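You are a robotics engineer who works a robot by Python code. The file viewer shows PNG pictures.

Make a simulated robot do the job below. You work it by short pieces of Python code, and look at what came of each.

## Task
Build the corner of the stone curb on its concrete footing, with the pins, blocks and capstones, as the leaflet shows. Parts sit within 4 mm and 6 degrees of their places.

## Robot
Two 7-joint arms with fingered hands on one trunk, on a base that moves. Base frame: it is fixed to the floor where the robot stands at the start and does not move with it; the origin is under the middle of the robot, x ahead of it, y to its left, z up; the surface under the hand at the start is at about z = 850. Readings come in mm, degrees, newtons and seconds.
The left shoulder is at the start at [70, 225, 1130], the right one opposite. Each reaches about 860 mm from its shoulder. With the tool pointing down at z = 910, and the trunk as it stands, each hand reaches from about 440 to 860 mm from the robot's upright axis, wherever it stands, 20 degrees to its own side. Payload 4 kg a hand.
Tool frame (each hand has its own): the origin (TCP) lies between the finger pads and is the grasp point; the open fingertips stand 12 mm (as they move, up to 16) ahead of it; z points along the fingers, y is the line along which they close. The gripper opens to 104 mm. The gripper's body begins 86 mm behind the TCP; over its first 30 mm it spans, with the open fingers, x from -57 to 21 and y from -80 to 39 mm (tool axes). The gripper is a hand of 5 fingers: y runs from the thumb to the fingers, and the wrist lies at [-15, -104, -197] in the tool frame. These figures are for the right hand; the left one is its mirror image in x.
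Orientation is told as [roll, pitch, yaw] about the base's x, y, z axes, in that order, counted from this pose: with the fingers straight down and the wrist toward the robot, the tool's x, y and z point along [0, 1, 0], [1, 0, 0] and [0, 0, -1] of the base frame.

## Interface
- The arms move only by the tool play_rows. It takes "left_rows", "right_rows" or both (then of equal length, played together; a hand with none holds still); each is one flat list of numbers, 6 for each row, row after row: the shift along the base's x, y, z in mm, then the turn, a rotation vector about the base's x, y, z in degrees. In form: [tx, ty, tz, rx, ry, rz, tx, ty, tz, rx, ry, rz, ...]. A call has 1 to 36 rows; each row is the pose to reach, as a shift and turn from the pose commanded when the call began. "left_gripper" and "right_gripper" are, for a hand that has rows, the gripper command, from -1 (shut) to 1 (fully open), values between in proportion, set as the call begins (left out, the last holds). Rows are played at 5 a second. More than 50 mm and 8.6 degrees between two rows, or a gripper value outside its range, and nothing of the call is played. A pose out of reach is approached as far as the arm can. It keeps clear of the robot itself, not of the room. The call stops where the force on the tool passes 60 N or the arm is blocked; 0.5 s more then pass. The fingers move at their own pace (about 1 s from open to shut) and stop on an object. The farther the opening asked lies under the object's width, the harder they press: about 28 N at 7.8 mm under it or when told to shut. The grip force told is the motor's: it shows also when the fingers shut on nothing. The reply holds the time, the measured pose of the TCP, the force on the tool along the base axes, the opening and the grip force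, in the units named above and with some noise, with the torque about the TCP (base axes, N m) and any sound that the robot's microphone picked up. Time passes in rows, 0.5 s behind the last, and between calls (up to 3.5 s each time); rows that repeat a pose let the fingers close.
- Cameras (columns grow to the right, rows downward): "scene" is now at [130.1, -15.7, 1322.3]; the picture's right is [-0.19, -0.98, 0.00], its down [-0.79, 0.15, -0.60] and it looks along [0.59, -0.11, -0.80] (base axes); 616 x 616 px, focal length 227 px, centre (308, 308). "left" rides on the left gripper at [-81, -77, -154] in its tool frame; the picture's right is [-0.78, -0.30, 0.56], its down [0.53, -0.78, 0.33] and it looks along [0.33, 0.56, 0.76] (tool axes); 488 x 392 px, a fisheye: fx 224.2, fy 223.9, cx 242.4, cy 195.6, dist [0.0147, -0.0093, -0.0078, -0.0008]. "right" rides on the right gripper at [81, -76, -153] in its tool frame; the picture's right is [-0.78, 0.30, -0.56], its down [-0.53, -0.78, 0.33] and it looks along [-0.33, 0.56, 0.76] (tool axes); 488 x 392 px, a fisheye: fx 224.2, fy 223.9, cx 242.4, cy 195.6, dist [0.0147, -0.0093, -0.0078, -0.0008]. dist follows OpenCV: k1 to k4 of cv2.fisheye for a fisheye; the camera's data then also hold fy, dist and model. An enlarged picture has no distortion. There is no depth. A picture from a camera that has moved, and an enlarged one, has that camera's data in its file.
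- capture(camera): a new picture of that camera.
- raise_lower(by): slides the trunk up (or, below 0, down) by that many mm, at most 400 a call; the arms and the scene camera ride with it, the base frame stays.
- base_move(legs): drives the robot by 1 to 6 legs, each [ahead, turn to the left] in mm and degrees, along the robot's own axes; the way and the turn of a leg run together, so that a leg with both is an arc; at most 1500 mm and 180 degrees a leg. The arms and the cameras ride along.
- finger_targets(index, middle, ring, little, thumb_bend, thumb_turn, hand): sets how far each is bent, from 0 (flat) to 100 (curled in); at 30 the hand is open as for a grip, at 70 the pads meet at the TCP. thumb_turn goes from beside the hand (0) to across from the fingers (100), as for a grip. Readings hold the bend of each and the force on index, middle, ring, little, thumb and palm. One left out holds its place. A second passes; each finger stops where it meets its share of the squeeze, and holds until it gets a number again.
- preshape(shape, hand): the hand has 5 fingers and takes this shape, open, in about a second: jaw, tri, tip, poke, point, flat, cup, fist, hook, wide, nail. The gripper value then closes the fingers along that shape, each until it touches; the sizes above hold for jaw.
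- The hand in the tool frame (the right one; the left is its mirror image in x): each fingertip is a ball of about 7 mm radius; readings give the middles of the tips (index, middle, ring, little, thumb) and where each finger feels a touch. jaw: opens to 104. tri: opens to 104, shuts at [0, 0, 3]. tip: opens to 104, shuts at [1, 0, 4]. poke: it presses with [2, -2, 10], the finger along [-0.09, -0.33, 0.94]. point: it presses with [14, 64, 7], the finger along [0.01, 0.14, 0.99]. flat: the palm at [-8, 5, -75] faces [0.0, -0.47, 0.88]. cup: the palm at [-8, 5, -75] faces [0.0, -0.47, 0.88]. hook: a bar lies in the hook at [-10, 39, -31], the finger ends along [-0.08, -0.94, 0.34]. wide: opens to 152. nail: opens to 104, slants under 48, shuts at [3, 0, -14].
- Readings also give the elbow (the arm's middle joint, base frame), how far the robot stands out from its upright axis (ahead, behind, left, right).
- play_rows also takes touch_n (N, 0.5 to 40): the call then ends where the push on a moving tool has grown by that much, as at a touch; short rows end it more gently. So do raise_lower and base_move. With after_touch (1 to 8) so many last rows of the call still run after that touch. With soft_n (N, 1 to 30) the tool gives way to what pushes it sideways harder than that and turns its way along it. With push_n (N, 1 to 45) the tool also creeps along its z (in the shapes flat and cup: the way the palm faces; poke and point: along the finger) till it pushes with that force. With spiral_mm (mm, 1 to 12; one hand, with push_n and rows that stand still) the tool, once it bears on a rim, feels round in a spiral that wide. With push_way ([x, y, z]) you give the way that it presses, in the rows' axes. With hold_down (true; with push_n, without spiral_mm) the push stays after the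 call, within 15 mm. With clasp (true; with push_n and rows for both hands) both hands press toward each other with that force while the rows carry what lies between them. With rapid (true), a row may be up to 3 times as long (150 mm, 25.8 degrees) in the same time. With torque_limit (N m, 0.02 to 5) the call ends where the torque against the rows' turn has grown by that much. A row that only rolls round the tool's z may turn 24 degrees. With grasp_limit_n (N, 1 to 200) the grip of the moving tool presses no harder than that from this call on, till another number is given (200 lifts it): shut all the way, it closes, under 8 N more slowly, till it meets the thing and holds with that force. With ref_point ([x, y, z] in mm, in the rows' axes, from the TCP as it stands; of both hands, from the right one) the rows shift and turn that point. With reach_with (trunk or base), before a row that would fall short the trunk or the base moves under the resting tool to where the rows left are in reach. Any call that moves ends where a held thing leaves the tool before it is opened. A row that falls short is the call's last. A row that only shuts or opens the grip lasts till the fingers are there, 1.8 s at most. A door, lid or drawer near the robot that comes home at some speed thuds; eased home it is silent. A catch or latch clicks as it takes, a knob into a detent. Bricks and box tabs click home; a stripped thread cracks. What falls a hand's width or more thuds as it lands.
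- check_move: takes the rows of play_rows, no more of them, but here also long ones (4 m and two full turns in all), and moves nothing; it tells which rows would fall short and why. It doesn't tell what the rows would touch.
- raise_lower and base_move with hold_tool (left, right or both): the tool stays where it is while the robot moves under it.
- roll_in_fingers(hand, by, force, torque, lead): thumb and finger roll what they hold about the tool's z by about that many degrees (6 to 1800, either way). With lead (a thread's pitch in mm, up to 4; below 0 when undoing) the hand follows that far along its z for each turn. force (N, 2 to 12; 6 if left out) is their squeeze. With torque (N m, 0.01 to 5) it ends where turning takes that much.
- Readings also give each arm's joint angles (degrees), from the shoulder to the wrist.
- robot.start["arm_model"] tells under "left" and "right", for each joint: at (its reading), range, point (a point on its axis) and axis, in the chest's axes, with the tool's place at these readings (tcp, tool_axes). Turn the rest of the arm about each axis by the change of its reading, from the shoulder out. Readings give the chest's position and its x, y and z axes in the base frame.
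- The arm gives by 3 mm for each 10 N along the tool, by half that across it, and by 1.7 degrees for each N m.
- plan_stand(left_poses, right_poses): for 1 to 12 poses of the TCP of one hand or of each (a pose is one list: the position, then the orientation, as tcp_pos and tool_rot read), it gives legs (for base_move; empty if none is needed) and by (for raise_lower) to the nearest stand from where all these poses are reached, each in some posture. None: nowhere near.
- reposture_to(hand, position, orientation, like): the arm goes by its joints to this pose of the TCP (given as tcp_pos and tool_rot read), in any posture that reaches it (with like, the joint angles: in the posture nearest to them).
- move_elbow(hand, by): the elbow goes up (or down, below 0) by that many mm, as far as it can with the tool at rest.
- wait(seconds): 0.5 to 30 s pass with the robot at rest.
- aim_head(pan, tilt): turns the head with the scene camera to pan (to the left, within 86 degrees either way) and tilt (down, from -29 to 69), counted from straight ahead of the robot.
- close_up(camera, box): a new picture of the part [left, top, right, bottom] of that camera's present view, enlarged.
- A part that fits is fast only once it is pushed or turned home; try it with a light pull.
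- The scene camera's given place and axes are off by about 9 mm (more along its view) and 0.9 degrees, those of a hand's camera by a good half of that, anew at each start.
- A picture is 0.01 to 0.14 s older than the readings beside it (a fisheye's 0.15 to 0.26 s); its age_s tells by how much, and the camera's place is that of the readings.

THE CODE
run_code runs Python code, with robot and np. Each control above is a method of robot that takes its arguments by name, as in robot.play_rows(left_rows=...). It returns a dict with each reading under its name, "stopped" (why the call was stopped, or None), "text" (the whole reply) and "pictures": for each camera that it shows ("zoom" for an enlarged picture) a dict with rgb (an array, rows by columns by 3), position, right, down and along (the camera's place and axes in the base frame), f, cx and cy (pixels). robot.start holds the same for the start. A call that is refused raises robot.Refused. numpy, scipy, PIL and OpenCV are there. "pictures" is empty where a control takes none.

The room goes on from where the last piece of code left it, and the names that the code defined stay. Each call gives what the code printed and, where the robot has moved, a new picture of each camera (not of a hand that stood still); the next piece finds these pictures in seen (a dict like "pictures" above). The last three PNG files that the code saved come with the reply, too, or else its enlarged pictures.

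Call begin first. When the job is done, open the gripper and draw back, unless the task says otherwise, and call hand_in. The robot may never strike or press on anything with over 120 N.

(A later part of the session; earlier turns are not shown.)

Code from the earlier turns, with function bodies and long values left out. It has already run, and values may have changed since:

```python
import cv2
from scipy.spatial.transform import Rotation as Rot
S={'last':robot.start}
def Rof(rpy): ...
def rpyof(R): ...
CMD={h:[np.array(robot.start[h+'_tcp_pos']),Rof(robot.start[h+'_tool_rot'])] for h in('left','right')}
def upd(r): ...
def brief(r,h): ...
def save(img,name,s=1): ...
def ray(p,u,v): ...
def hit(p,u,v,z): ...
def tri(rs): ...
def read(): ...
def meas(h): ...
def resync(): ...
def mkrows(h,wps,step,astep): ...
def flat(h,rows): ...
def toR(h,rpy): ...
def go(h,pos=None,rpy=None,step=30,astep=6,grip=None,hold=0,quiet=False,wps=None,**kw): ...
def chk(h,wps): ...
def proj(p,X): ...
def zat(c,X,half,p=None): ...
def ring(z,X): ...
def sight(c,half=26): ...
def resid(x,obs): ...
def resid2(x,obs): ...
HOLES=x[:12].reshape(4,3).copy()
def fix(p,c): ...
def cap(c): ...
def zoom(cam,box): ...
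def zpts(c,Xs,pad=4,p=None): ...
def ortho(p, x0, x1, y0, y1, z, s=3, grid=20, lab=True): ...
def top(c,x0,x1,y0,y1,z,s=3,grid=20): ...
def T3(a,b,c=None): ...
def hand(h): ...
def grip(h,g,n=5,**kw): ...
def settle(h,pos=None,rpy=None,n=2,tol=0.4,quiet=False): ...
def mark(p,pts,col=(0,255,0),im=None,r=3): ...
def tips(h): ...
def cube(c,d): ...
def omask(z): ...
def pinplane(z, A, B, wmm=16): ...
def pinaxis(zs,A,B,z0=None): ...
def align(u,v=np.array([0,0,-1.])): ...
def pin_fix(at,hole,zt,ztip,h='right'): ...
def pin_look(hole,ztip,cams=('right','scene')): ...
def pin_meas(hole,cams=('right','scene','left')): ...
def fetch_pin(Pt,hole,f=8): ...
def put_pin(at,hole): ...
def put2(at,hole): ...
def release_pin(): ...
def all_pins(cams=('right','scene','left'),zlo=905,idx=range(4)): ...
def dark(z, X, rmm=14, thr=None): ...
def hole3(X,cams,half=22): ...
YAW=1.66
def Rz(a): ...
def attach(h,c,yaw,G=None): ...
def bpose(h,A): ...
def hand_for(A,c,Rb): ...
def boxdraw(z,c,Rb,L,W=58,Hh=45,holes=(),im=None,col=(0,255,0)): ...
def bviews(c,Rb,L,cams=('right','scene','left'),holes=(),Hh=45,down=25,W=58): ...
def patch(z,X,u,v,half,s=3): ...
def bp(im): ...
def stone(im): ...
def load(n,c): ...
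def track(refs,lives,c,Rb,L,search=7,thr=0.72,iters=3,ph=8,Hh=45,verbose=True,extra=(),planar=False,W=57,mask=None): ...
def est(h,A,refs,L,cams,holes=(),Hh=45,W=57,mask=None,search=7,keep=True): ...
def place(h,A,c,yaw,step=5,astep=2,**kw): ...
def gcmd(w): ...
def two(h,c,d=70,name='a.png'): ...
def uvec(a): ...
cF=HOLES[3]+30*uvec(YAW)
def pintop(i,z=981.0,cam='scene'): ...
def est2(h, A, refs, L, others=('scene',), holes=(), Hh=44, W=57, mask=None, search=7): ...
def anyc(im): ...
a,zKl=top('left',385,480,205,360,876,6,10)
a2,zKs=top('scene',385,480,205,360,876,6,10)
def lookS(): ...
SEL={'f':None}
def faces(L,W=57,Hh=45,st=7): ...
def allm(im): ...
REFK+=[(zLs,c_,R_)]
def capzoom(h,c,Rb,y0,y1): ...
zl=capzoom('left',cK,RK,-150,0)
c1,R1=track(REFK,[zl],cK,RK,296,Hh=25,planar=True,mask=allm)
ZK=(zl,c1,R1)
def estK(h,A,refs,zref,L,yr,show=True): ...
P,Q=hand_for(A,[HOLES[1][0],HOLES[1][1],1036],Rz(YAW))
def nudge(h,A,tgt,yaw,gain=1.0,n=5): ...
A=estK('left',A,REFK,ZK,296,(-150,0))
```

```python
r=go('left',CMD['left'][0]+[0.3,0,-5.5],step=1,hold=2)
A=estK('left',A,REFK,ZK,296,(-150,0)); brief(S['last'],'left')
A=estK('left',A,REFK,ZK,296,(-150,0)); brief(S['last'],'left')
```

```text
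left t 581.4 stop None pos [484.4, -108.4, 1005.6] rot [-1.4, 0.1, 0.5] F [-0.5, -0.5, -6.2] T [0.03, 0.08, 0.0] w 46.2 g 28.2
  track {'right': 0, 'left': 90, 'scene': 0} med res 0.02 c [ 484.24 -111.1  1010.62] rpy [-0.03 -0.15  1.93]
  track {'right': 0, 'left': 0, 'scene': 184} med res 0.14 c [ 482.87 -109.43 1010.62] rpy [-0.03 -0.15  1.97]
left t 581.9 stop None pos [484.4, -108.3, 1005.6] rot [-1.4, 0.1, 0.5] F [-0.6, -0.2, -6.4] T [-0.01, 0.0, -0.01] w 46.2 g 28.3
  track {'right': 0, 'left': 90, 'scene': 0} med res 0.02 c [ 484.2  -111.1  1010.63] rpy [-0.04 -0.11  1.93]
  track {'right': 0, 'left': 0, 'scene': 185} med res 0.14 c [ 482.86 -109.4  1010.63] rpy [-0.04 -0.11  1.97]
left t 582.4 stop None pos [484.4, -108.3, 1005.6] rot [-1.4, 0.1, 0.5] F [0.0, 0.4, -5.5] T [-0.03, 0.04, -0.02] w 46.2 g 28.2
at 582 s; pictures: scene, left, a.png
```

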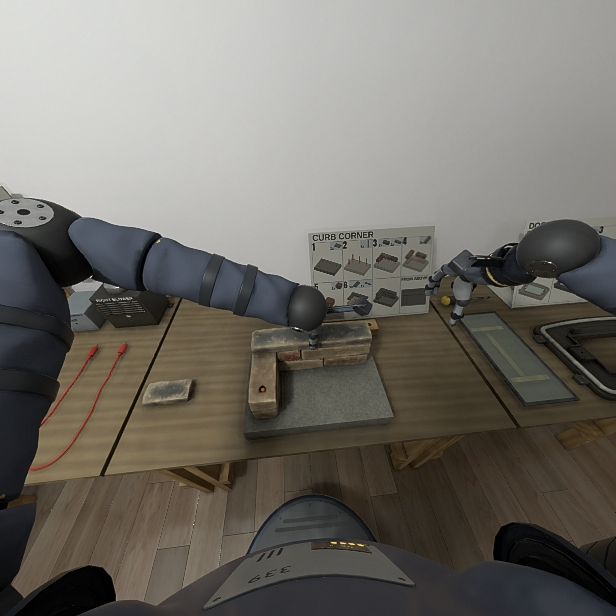

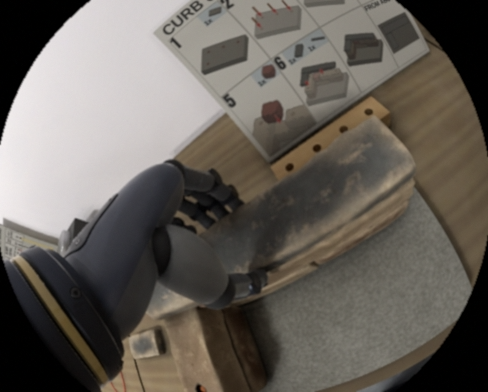

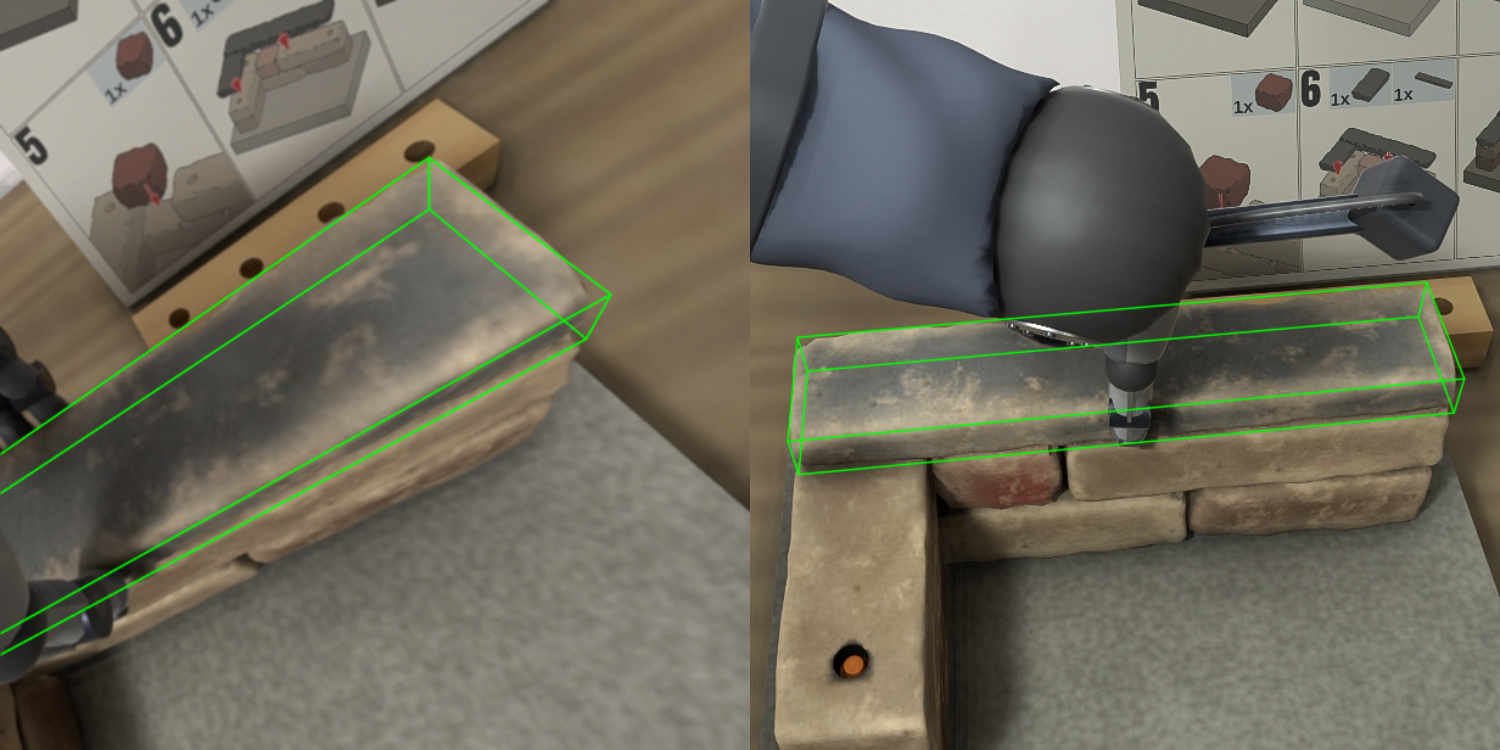

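```python
go('left',CMD['left'][0]+[0,0,-2],step=1,hold=2)
grip('left',gcmd(80),n=5)
go('left',CMD['left'][0]+[0,0,70],step=12)
go('left',[440,290,1060],[0,0,2]); read()
cT=np.r_[HOLES[1][:2],1010.5]
z=capzoom('scene',cT,Rz(YAW),-152,152); cKf,RKf=track(REFK,[z],cT,Rz(YAW),296,Hh=25,planar=True,mask=allm)
save(boxdraw(z,cT,Rz(YAW),298,58,25),'b.png',1.6)
cQ=np.array([431.7,282.3,875.3]); RQ=Rz(3.0)
REFQ=[(zKl,cQ,RQ)]
c_,R_=track(REFQ,[zKs],cQ,RQ,118,Hh=25,planar=True,mask=allm); REFQ+=[(zKs,c_,R_)]
go('left',[430.5,282.3,980],[0,0,2.3]); go('left',[430.5,282.3,910],step=15); settle('left',n=1)
r=go('left',[430.5,282.3,868.5],step=5,touch_n=4); assert not r['stopped']
grip('left',-1,n=8)
zl=capzoom('left',cQ,RQ,-62,5); zsx=capzoom('scene',cQ,RQ,-62,62)
c1,R1=track(REFQ,[zl],cQ,RQ,118,Hh=25,planar=True,mask=allm); c2,R2=track(REFQ,[zsx],cQ,RQ,118,Hh=25,planar=True,mask=allm)
save(np.hstack([cv2.resize(boxdraw(z,c,R,118,58,25),(700,700)) for z,c,R in ((zl,c1,R1),(zsx,c2,R2))]),'a.png')
p,R=meas('left'); A=(R.T@(c1-p),R.T@R1); ZQ=(zl,c1,R1)
```

```text
left t 583.3 stop None pos [484.3, -108.3, 1005.2] rot [-1.4, 0.0, 0.5] F [0.7, -0.9, 0.2] T [0.04, 0.03, -0.06] w 46.3 g 28.1
left t 587.1 stop None pos [484.7, -108.2, 1005.8] rot [-1.4, 0.0, 0.6] F [0.1, 0.0, -0.1] T [-0.01, 0.01, -0.03] w 80.4 g 0.2
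 w 80.4 g 0.2 ff [0.1, 0.1, 0.0, 0.1, 0.0, 0.2] tips [[-6.5, 47.2, 4.3], [11.0, 48.2, 4.6], [26.5, 47.5, 0.4], [41.7, 47.4, -13.6], [0.1, -48.6, 2.4]]
  left_touch [[-7.2, 30.1, 4.4], [10.5, 29.6, 4.5], [27.0, 28.7, -0.4], None, [-1.1, -27.8, 3.2]]
left t 588.7 stop None pos [485.2, -110.2, 1071.4] rot [-1.4, 0.0, 0.6] F [0.0, 0.2, -0.2] T [0.02, 0.04, 0.0] w 80.4 g 0.0
left t 591.9 stop None pos [439.2, 290.0, 1059.5] rot [-0.4, 0.0, 1.9] F [-0.2, -0.8, 0.2] T [-0.04, -0.01, -0.02] w 80.4 g 0.0
  track {'right': 0, 'left': 0, 'scene': 230} med res 0.11 c [ 482.48 -109.43 1010.5 ] rpy [0.   0.   2.11]
  track {'right': 0, 'left': 0, 'scene': 65} med res 0.10 c [431.32 282.55 875.3 ] rpy [0.   0.   3.07]
left t 593.4 stop None pos [428.6, 282.5, 979.7] rot [0.1, -0.1, 2.3] F [-0.5, 0.3, -0.2] T [0.04, -0.02, 0.0] w 80.4 g 0.1
left t 594.8 stop None pos [430.0, 281.9, 909.2] rot [0.1, 0.2, 2.3] F [-0.1, -0.8, -0.1] T [-0.01, 0.01, 0.03] w 80.4 g 0.1
left t 596.2 stop None pos [430.9, 283.3, 910.7] rot [0.1, 0.1, 2.4] F [0.1, -0.2, 0.1] T [-0.03, 0.02, -0.03] w 80.4 g 0.2
left t 598.7 stop None pos [429.5, 282.9, 867.7] rot [0.1, 0.2, 2.4] F [-0.4, -0.3, 0.1] T [0.05, -0.05, 0.0] w 80.4 g 0.0
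left t 601.3 stop None pos [430.9, 281.6, 867.7] rot [0.1, 0.2, 2.3] F [0.4, 0.2, 0.0] T [-0.01, 0.03, -0.09] w 47.1 g 28.2
 w 47.1 g 28.2 ff [14.3, 8.8, 3.4, 0.1, 26.9, 0.0] tips [[-5.4, 34.3, 4.0], [11.0, 34.7, 3.7], [27.9, 34.5, -0.1], [41.9, 29.2, -11.0], [-0.2, -31.8, 3.2]]
  left_touch [[-6.7, 30.8, 3.9], [11.3, 29.5, 3.9], [26.9, 29.6, 0.1], None, [-0.4, -28.3, 2.9]]
  track {'right': 0, 'left': 44, 'scene': 0} med res 0.18 c [430.65 281.42 875.3 ] rpy [0.   0.   3.41]
  track {'right': 0, 'left': 0, 'scene': 38} med res 0.02 c [431.02 282.53 875.3 ] rpy [0.   0.   3.53]
at 601 s; pictures: scene, left, b.png, a.png
```

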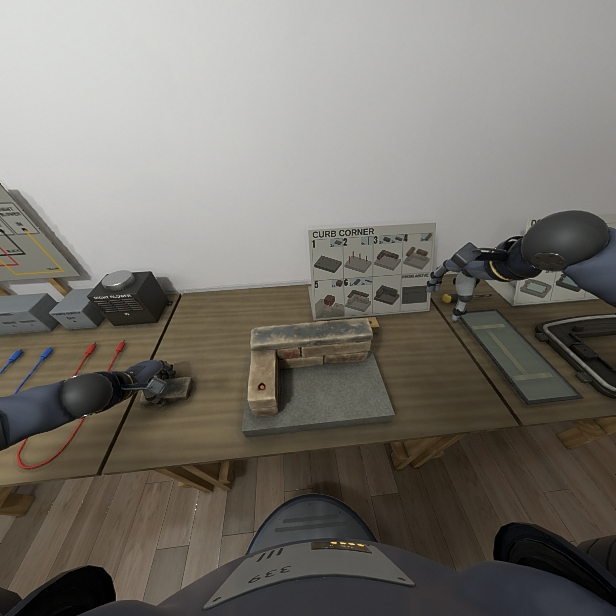

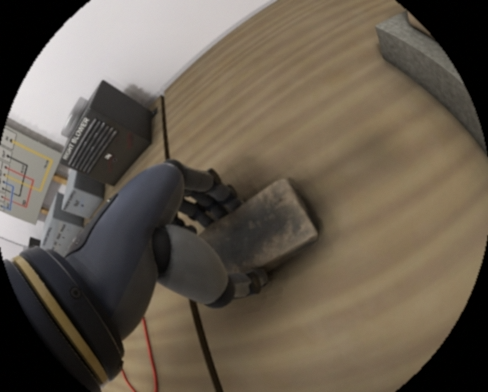

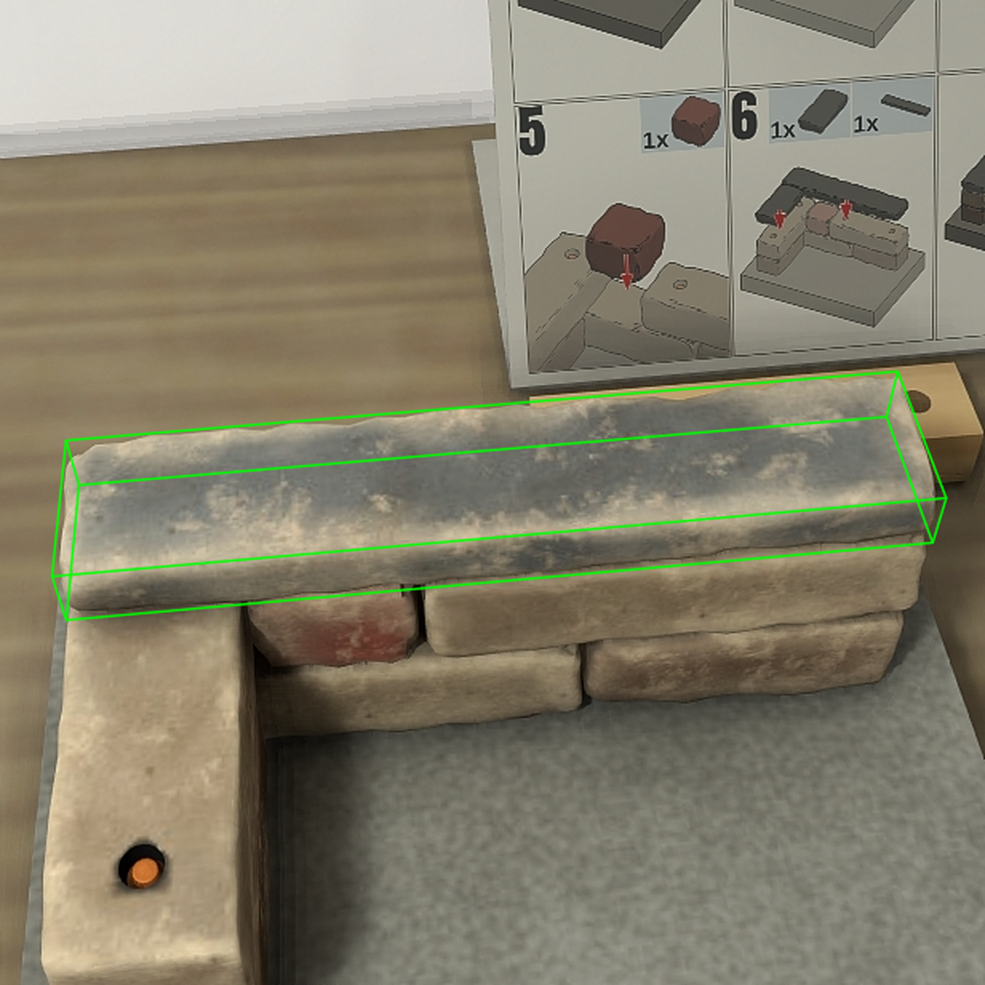

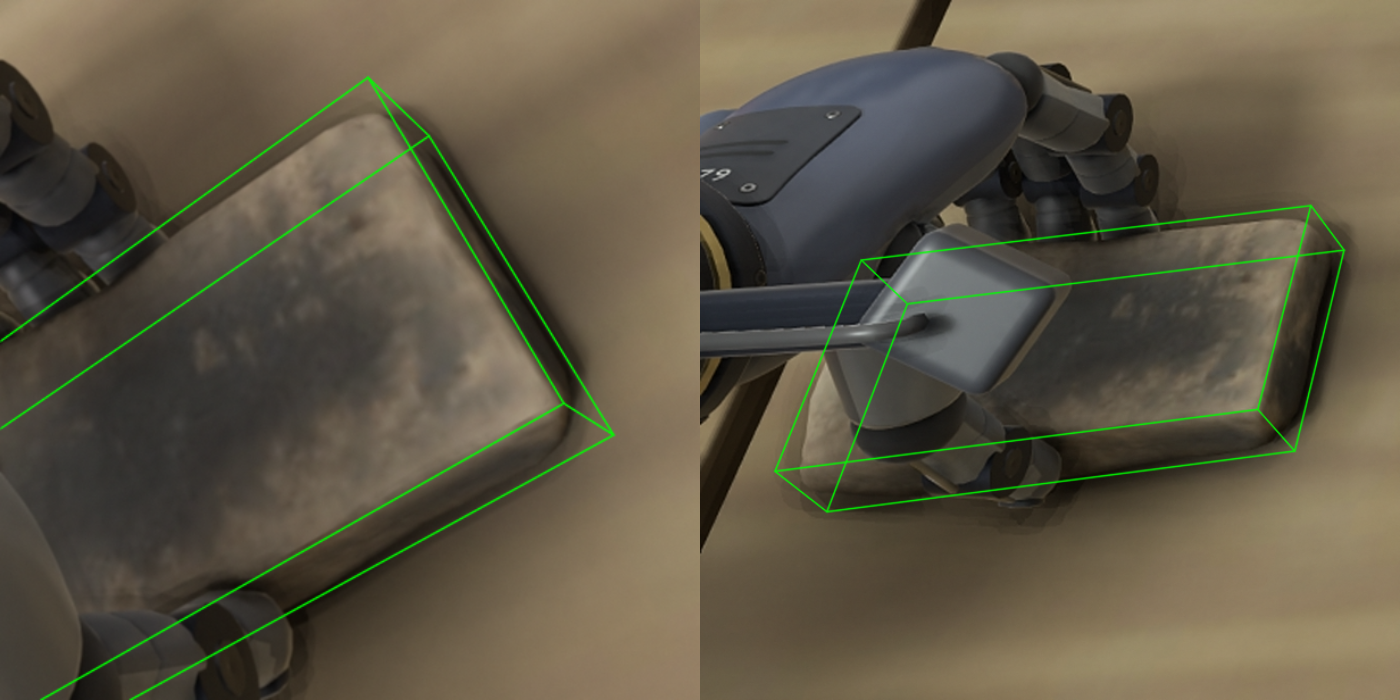

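```python
go('left',CMD['left'][0]+[0,0,20],step=4); hand('left')
go('left',[430,270,1050],step=20)
P,Q=hand_for(A,[386,cF[1],1055],Rz(YAW-90))
go('left',wps=[([410,150,1050],[0,0,-45]),(P,Q)],step=20)
A=estK('left',A,REFQ,ZQ,118,(-62,10))
place('left',A,[387,cF[1],1016],YAW-90,hold=1,touch_n=4)
A=estK('left',A,REFQ,ZQ,118,(-62,10)); hand('left')
```

```text
left t 602.6 stop None pos [430.6, 282.7, 889.2] rot [0.1, 0.3, 2.4] F [0.0, -0.8, -3.1] T [0.01, -0.01, 0.01] w 46.9 g 27.5
 w 46.9 g 27.5 ff [14.4, 8.5, 3.3, 0.1, 26.4, 0.0] tips [[-5.2, 35.3, 3.7], [11.0, 34.7, 3.7], [27.9, 34.5, -0.1], [41.9, 29.2, -11.0], [-1.2, -31.9, 2.5]]
  left_touch [[-5.4, 30.3, 3.9], [12.2, 30.6, 4.0], [27.4, 30.4, -0.1], None, [0.6, -28.1, 3.1]]
left t 604.8 stop None pos [429.4, 270.7, 1052.0] rot [0.1, 0.3, 2.4] F [0.5, -0.2, -3.7] T [-0.03, -0.01, 0.0] w 46.6 g 28.3
left t 608.5 stop None pos [385.2, 8.2, 1048.0] rot [0.1, -0.1, -89.6] F [0.2, 0.1, -3.8] T [0.0, 0.0, -0.01] w 46.6 g 28.6
  track {'right': 0, 'left': 30, 'scene': 0} med res 0.02 c [ 384.88    6.98 1054.51] rpy [  0.2   -0.45 -88.33]
  track {'right': 0, 'left': 0, 'scene': 54} med res 0.14 c [ 385.67    7.25 1054.51] rpy [  0.2   -0.45 -88.54]
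left t 611.0 stop None pos [387.6, 8.8, 1008.7] rot [-0.2, 0.6, -89.6] F [0.3, -0.3, -3.7] T [0.0, -0.01, -0.01] w 46.6 g 28.2
  track {'right': 0, 'left': 30, 'scene': 0} med res 0.02 c [ 386.71    6.54 1016.23] rpy [  0.01  -0.03 -88.38]
  track {'right': 0, 'left': 0, 'scene': 52} med res 0.14 c [ 386.49    8.09 1016.23] rpy [  0.01  -0.03 -87.98]
 w 46.1 g 28.0 ff [13.8, 9.2, 3.8, 0.0, 26.9, 0.0] tips [[-6.6, 34.2, 3.2], [10.6, 33.4, 3.6], [27.9, 33.9, 0.4], [41.9, 29.2, -11.0], [0.3, -33.6, 3.3]]
  left_touch [[-5.9, 31.0, 4.7], [10.7, 29.8, 4.2], [27.1, 29.5, 0.2], None, [-0.2, -28.3, 3.2]]
at 612 s; pictures: scene, left, a.png
```

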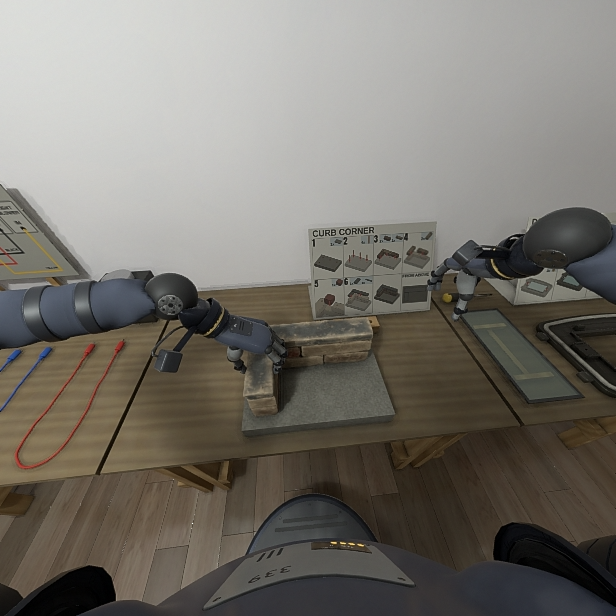

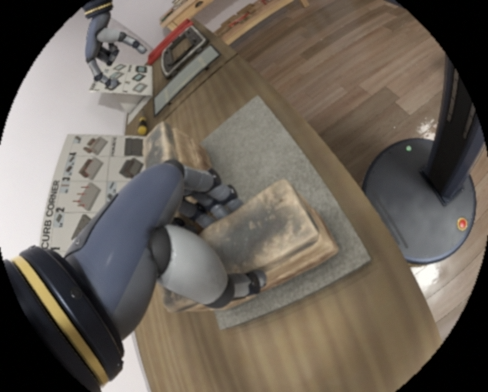

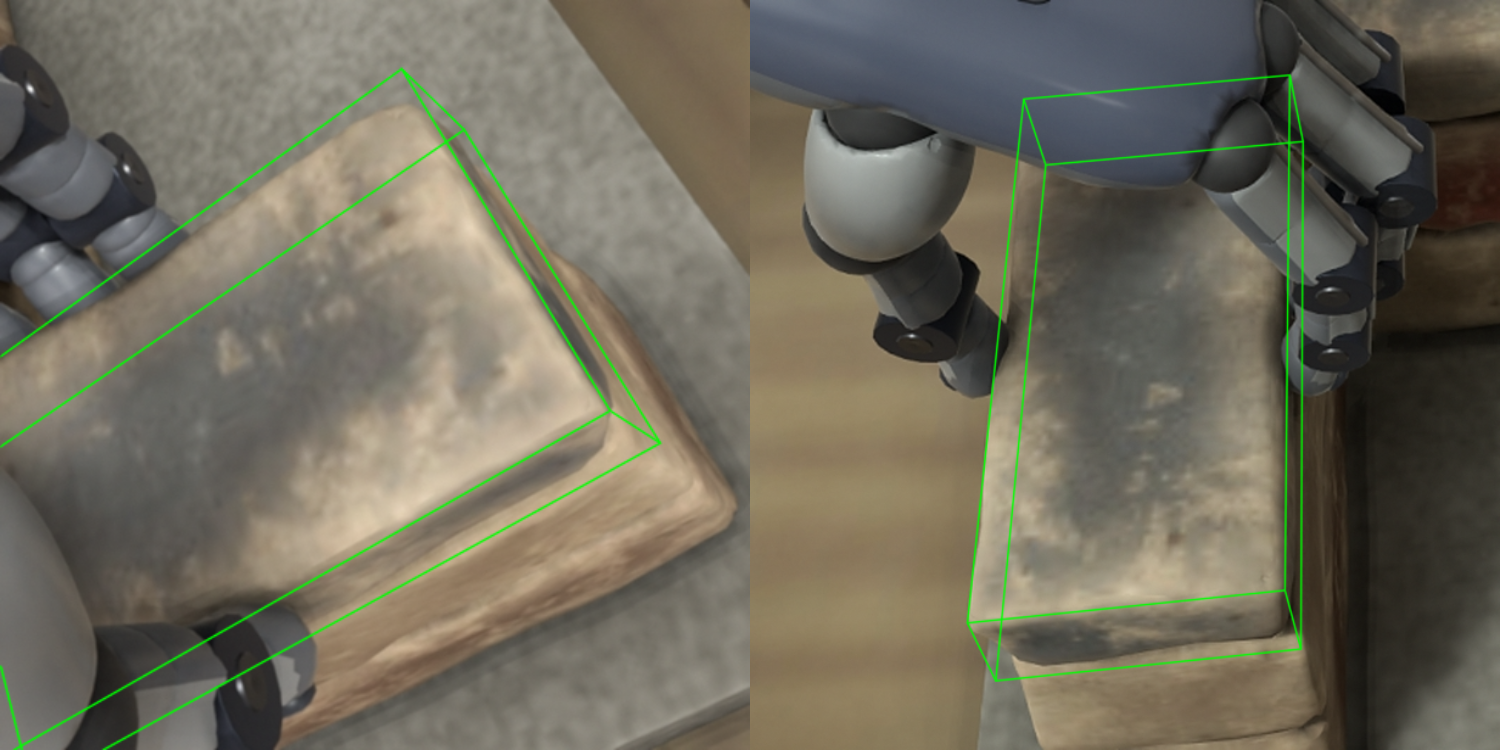

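```python
go('left',CMD['left'][0]+[3.0,0.2,-2.5],step=1,hold=1)
A=estK('left',A,REFQ,ZQ,118,(-62,10)); brief(S['last'],'left')
c,Rb=bpose('left',A); dx=float(np.clip(389.7-c[0],-1.5,1.5)); dy=float(np.clip(cF[1]-S['E'][1][0][1],-1.5,1.5))
go('left',CMD['left'][0]+[dx,dy,-1],step=1); go('left',CMD['left'][0]+[0,0,-(c[2]-1-1010.5)-1.2],step=1,hold=2)
A=estK('left',A,REFQ,ZQ,118,(-62,10)); brief(S['last'],'left')
```

```text
left t 612.6 stop None pos [391.7, 8.4, 1006.5] rot [-0.2, 0.5, -89.5] F [0.2, 0.3, -2.9] T [-0.02, -0.02, 0.0] w 46.1 g 28.0
  track {'right': 0, 'left': 30, 'scene': 0} med res 0.02 c [ 389.61    7.53 1013.26] rpy [ -0.    -0.09 -87.89]
  track {'right': 0, 'left': 0, 'scene': 52} med res 0.12 c [ 390.36    8.29 1013.26] rpy [ -0.    -0.09 -87.97]
left t 613.1 stop None pos [391.7, 8.3, 1006.5] rot [-0.2, 0.5, -89.6] F [-0.4, -0.4, -3.0] T [-0.02, 0.06, 0.0] w 46.1 g 28.1
left t 613.8 stop None pos [389.7, 9.2, 1004.3] rot [-0.2, 0.5, -89.6] F [-0.4, 0.2, -3.9] T [0.0, -0.01, -0.02] w 46.1 g 28.6
left t 614.9 stop None pos [391.3, 10.8, 1005.3] rot [-0.1, 0.5, -89.6] F [-0.7, 0.2, -0.7] T [0.02, -0.02, -0.02] w 46.1 g 27.4
  track {'right': 0, 'left': 30, 'scene': 0} med res 0.02 c [ 391.45    7.88 1011.44] rpy [  0.02  -0.   -87.69]
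  track {'right': 0, 'left': 0, 'scene': 52} med res 0.15 c [ 389.98    7.83 1011.44] rpy [  0.02  -0.   -87.9 ]
left t 615.4 stop None pos [391.2, 10.8, 1005.3] rot [-0.1, 0.5, -89.5] F [-1.0, -0.1, 0.4] T [-0.03, -0.04, 0.02] w 46.1 g 27.8
at 615 s; pictures: scene, left, a.png
```

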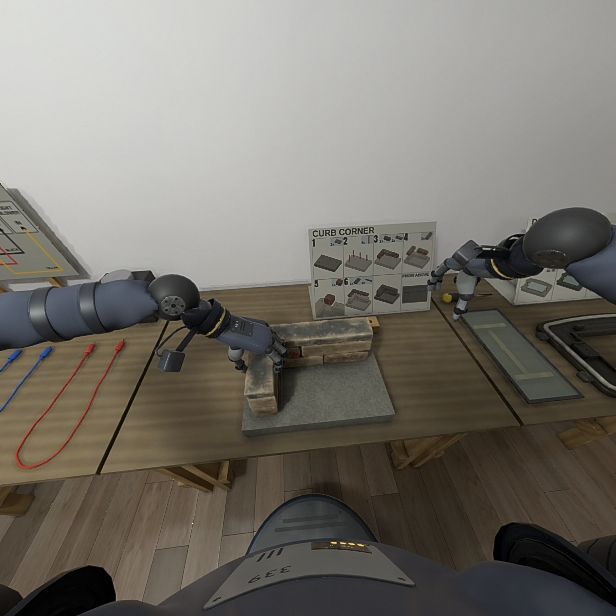

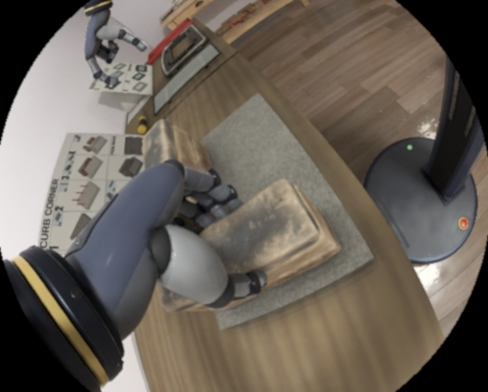

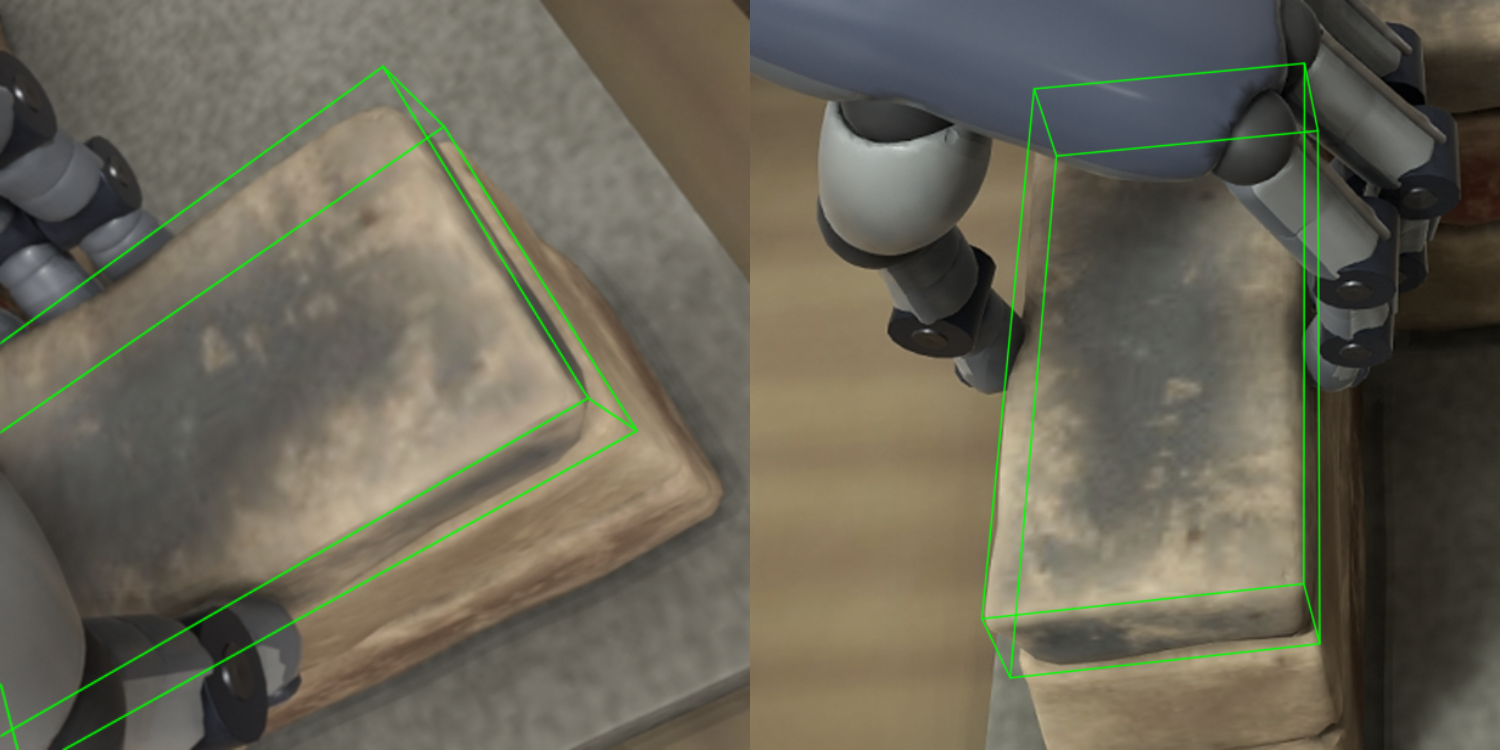

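```python
grip('left',gcmd(80),n=5)
go('left',CMD['left'][0]+[0,0,80],step=12)
go('left',[480,60,1200],[0,0,0]); read()
def outline(im,x1,y1,s,rects):
    for (c,yaw,L,W) in rects:
        V=np.array([[-W/2,-L/2,0],[W/2,-L/2,0],[W/2,L/2,0],[-W/2,L/2,0]])@Rz(yaw).T+np.r_[c[:2],0]
        cv2.polylines(im,[np.round(np.c_[(y1-V[:,1])*s,(x1-V[:,0])*s]*16).astype(np.int32)],True,(0,255,0),1,cv2.LINE_AA,4)
    return im
RECT=[(HOLES[1],YAW,298,58),(cF,YAW+90,118,58)]
a,zt=top('left',310,535,-280,65,1010.5,3.5,0); save(outline(a,535,65,3.5,RECT),'a.png')
track(REFK,[zt],cT,Rz(YAW),296,Hh=25,planar=True,mask=allm); track(REFQ,[zt],np.r_[cF[:2],1010.5],Rz(YAW-90),118,Hh=25,planar=True,mask=allm)
go('left',[420,300,1130],[0,0,0],grip=1); read()
a,zt=top('scene',310,535,-280,65,1010.5,3.5,0); save(outline(a,535,65,3.5,RECT),'b.png')
track(REFK,[zt],cT,Rz(YAW),296,Hh=25,planar=True,mask=allm); track(REFQ,[zt],np.r_[cF[:2],1010.5],Rz(YAW-90),118,Hh=25,planar=True,mask=allm)
z=zpts('scene',[[300,70,850],[300,-300,850],[540,70,1010],[540,-300,1010]]); save(z['rgb'],'c.png',1.6)
```

```text
left t 617.4 stop None pos [391.1, 8.8, 1001.6] rot [-0.1, 0.5, -89.6] F [0.3, -0.1, 0.6] T [-0.02, -0.04, 0.0] w 81.0 g 0.1
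 w 81.0 g 0.1 ff [0.1, 0.1, 0.0, 0.1, 0.0, 0.0] tips [[-5.9, 47.0, 3.3], [11.2, 48.1, 3.8], [26.8, 47.3, -0.8], [43.3, 48.3, -15.0], [0.2, -47.6, 2.8]]
  left_touch [[-6.2, 31.5, 3.2], [11.1, 29.5, 4.2], [27.6, 30.1, 1.1], None, [-0.2, -28.4, 2.6]]
left t 619.3 stop None pos [390.9, 8.6, 1083.9] rot [-0.1, 0.5, -89.5] F [-0.2, -0.7, -0.4] T [-0.01, 0.0, 0.0] w 81.0 g 0.1
left t 622.8 stop None pos [482.1, 61.0, 1198.4] rot [-0.2, 0.4, 0.1] F [0.9, 0.1, -0.4] T [0.01, -0.01, 0.04] w 81.0 g 0.0
  track {'right': 0, 'left': 136, 'scene': 0} med res 0.32 c [ 483.36 -110.27 1010.5 ] rpy [0.   0.   1.91]
  track {'right': 0, 'left': 44, 'scene': 0} med res 0.23 c [ 391.81    7.36 1010.5 ] rpy [  0.     0.   -88.04]
left t 625.5 stop None pos [420.9, 300.0, 1128.5] rot [-0.3, 0.3, -0.1] F [-0.4, -0.8, 0.1] T [-0.01, -0.01, 0.0] w 104.2 g 0.1
  track {'right': 0, 'left': 0, 'scene': 220} med res 0.10 c [ 482.62 -109.32 1010.5 ] rpy [0.   0.   2.14]
  track {'right': 0, 'left': 0, 'scene': 65} med res 0.09 c [ 390.76    8.25 1010.5 ] rpy [  0.     0.   -87.86]
at 626 s; pictures: scene, left, a.png, b.png, c.png
```

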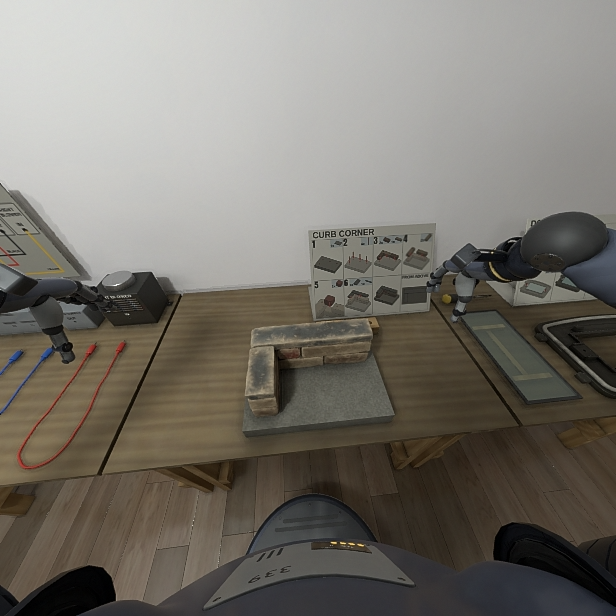

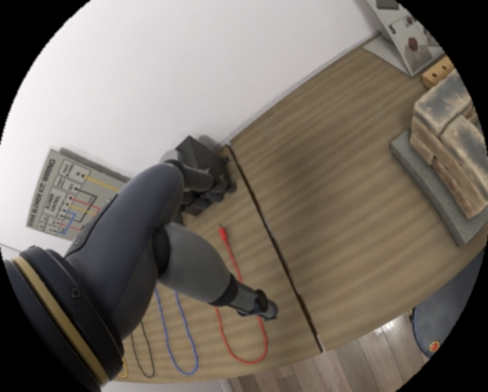

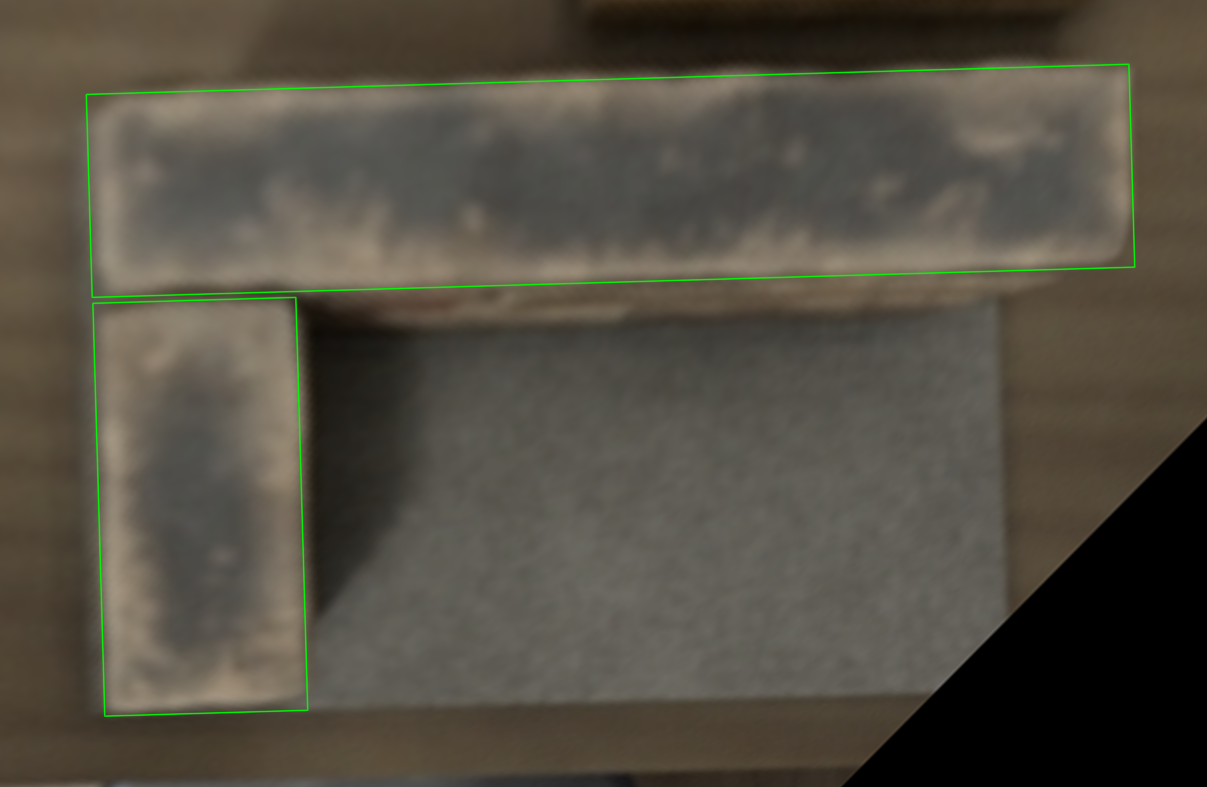

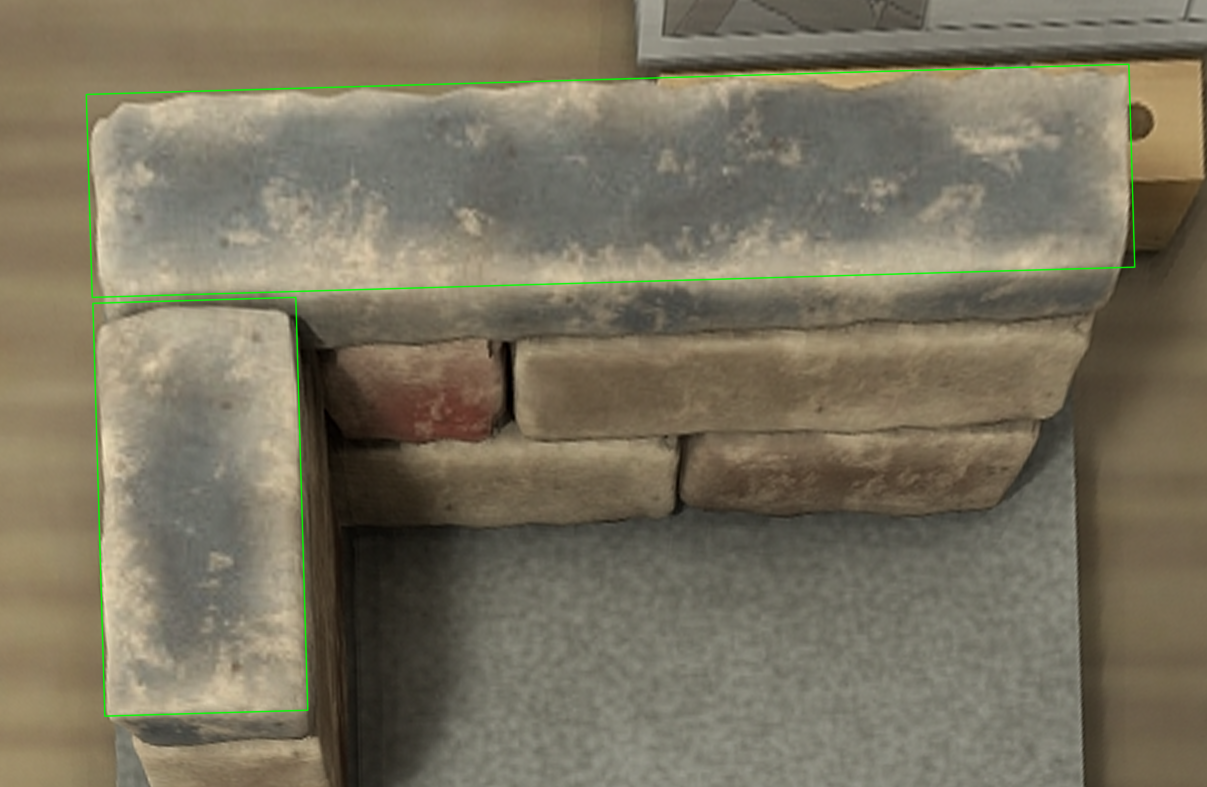

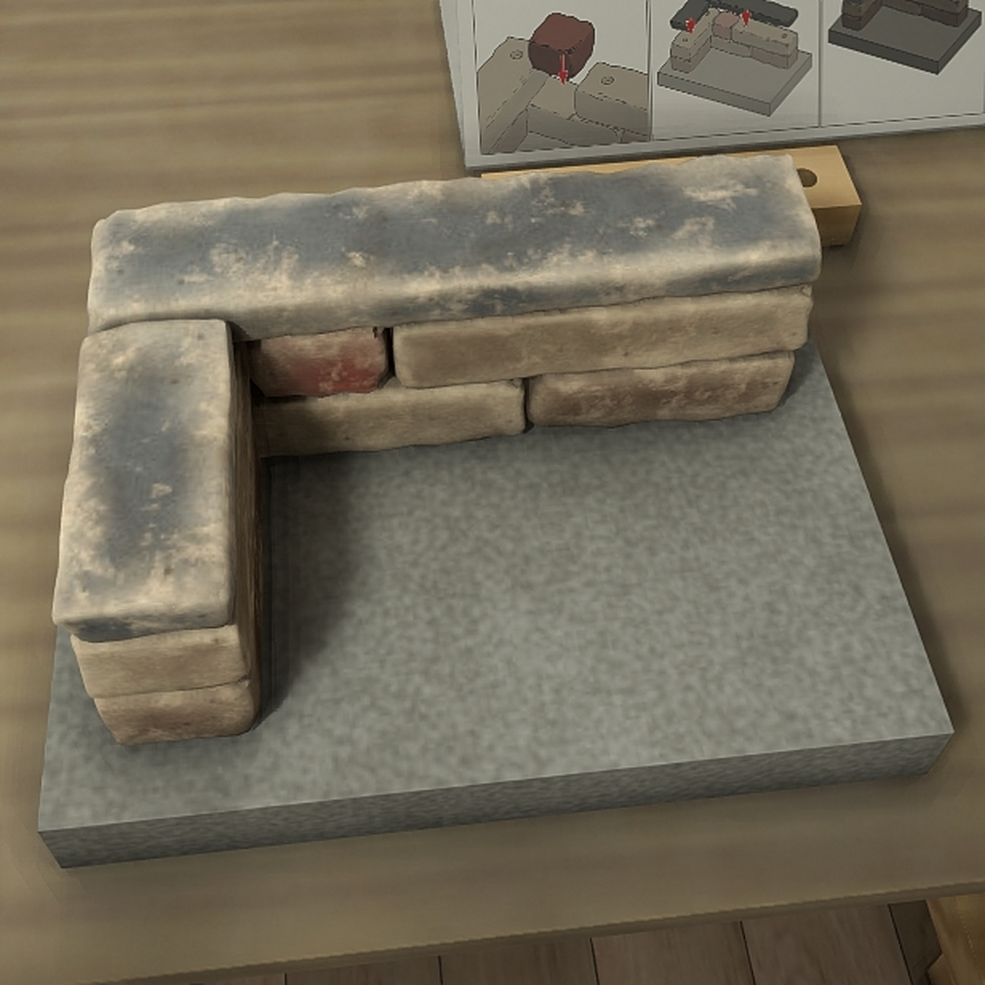

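```python
upd(robot.preshape(shape='jaw',hand='right'))
go('right',[420,-480,1140],[0,0,0],grip=1)
r=upd(robot.wait(seconds=3)); brief(r,'left'); brief(r,'right')
a,zt=top('scene',310,535,-280,65,1010.5,3.5,0)
track(REFK,[zt],cT,Rz(YAW),296,Hh=25,planar=True,mask=allm); track(REFQ,[zt],np.r_[cF[:2],1010.5],Rz(YAW-90),118,Hh=25,planar=True,mask=allm)
z=zoom('scene',[100,180,520,600]); save(z['rgb'],'a.png',1.6)
```

```text
right t 628.3 stop None pos [419.8, -480.3, 1139.0] rot [0.3, 0.1, 0.0] F [0.4, -0.1, 0.4] T [0.01, 0.05, 0.0] w 104.1 g 0.0
left t 631.3 stop None pos [420.7, 299.5, 1128.5] rot [-0.2, 0.4, -0.1] F [-0.1, -0.1, -0.6] T [-0.02, 0.01, 0.02] w 104.2 g 0.1
right t 631.3 stop None pos [419.7, -480.5, 1139.5] rot [0.3, 0.1, -0.1] F [0.1, 0.3, -0.7] T [0.02, -0.01, 0.02] w 104.1 g 0.0
  track {'right': 0, 'left': 0, 'scene': 220} med res 0.10 c [ 482.67 -109.21 1010.5 ] rpy [0.   0.   2.14]
  track {'right': 0, 'left': 0, 'scene': 65} med res 0.11 c [ 390.79    8.38 1010.5 ] rpy [  0.     0.   -87.85]
at 631 s; pictures: scene, right, a.png
```

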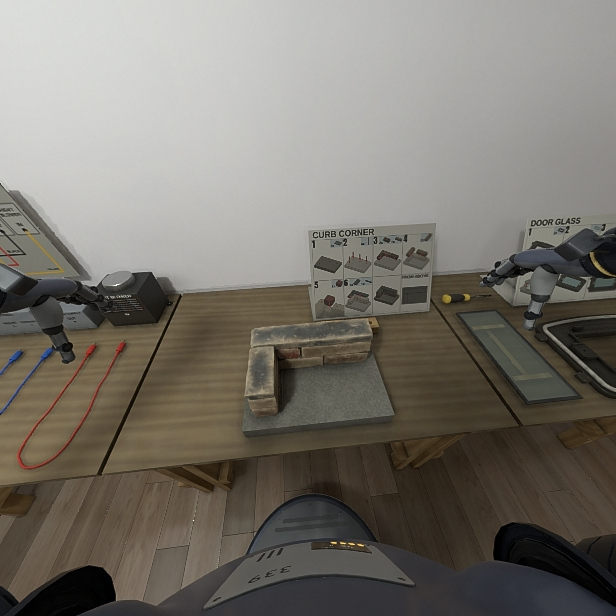

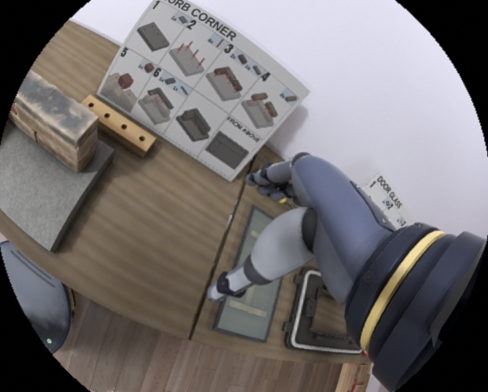

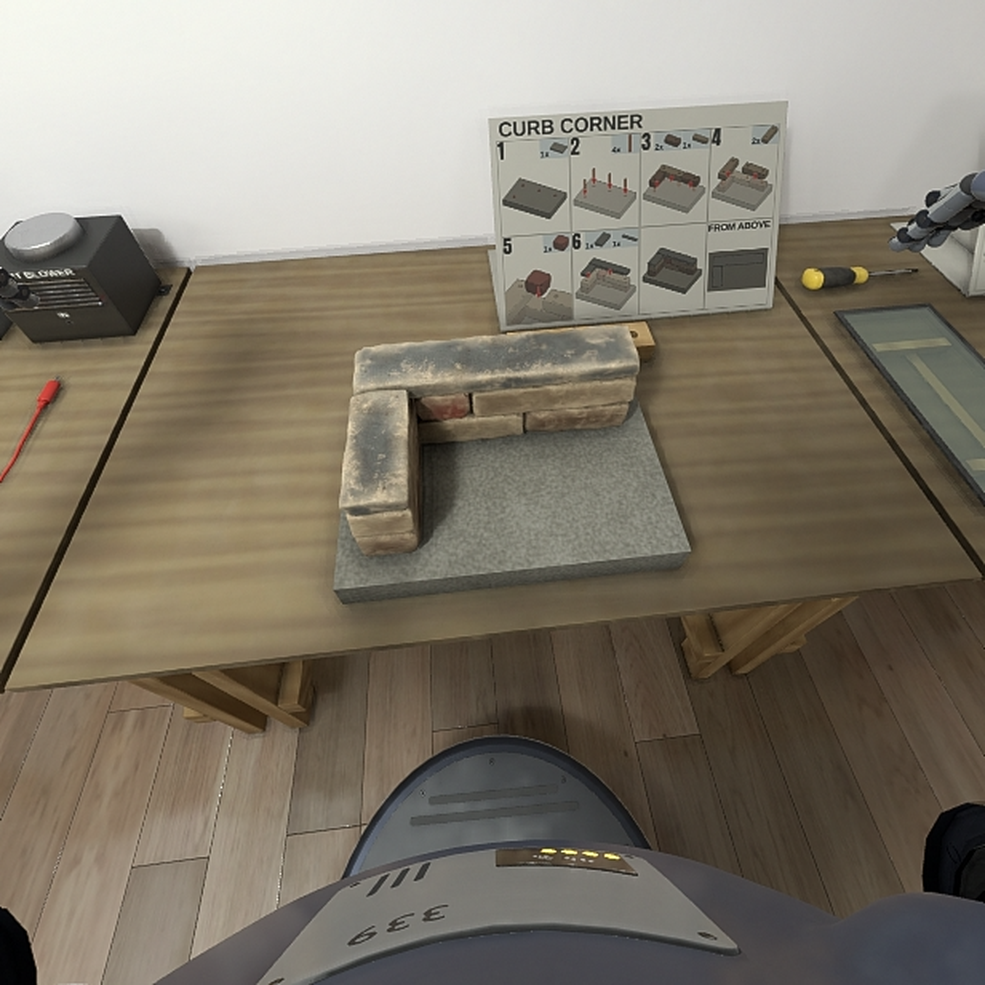

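Request:
hand_in()

```text
Handed in.
```

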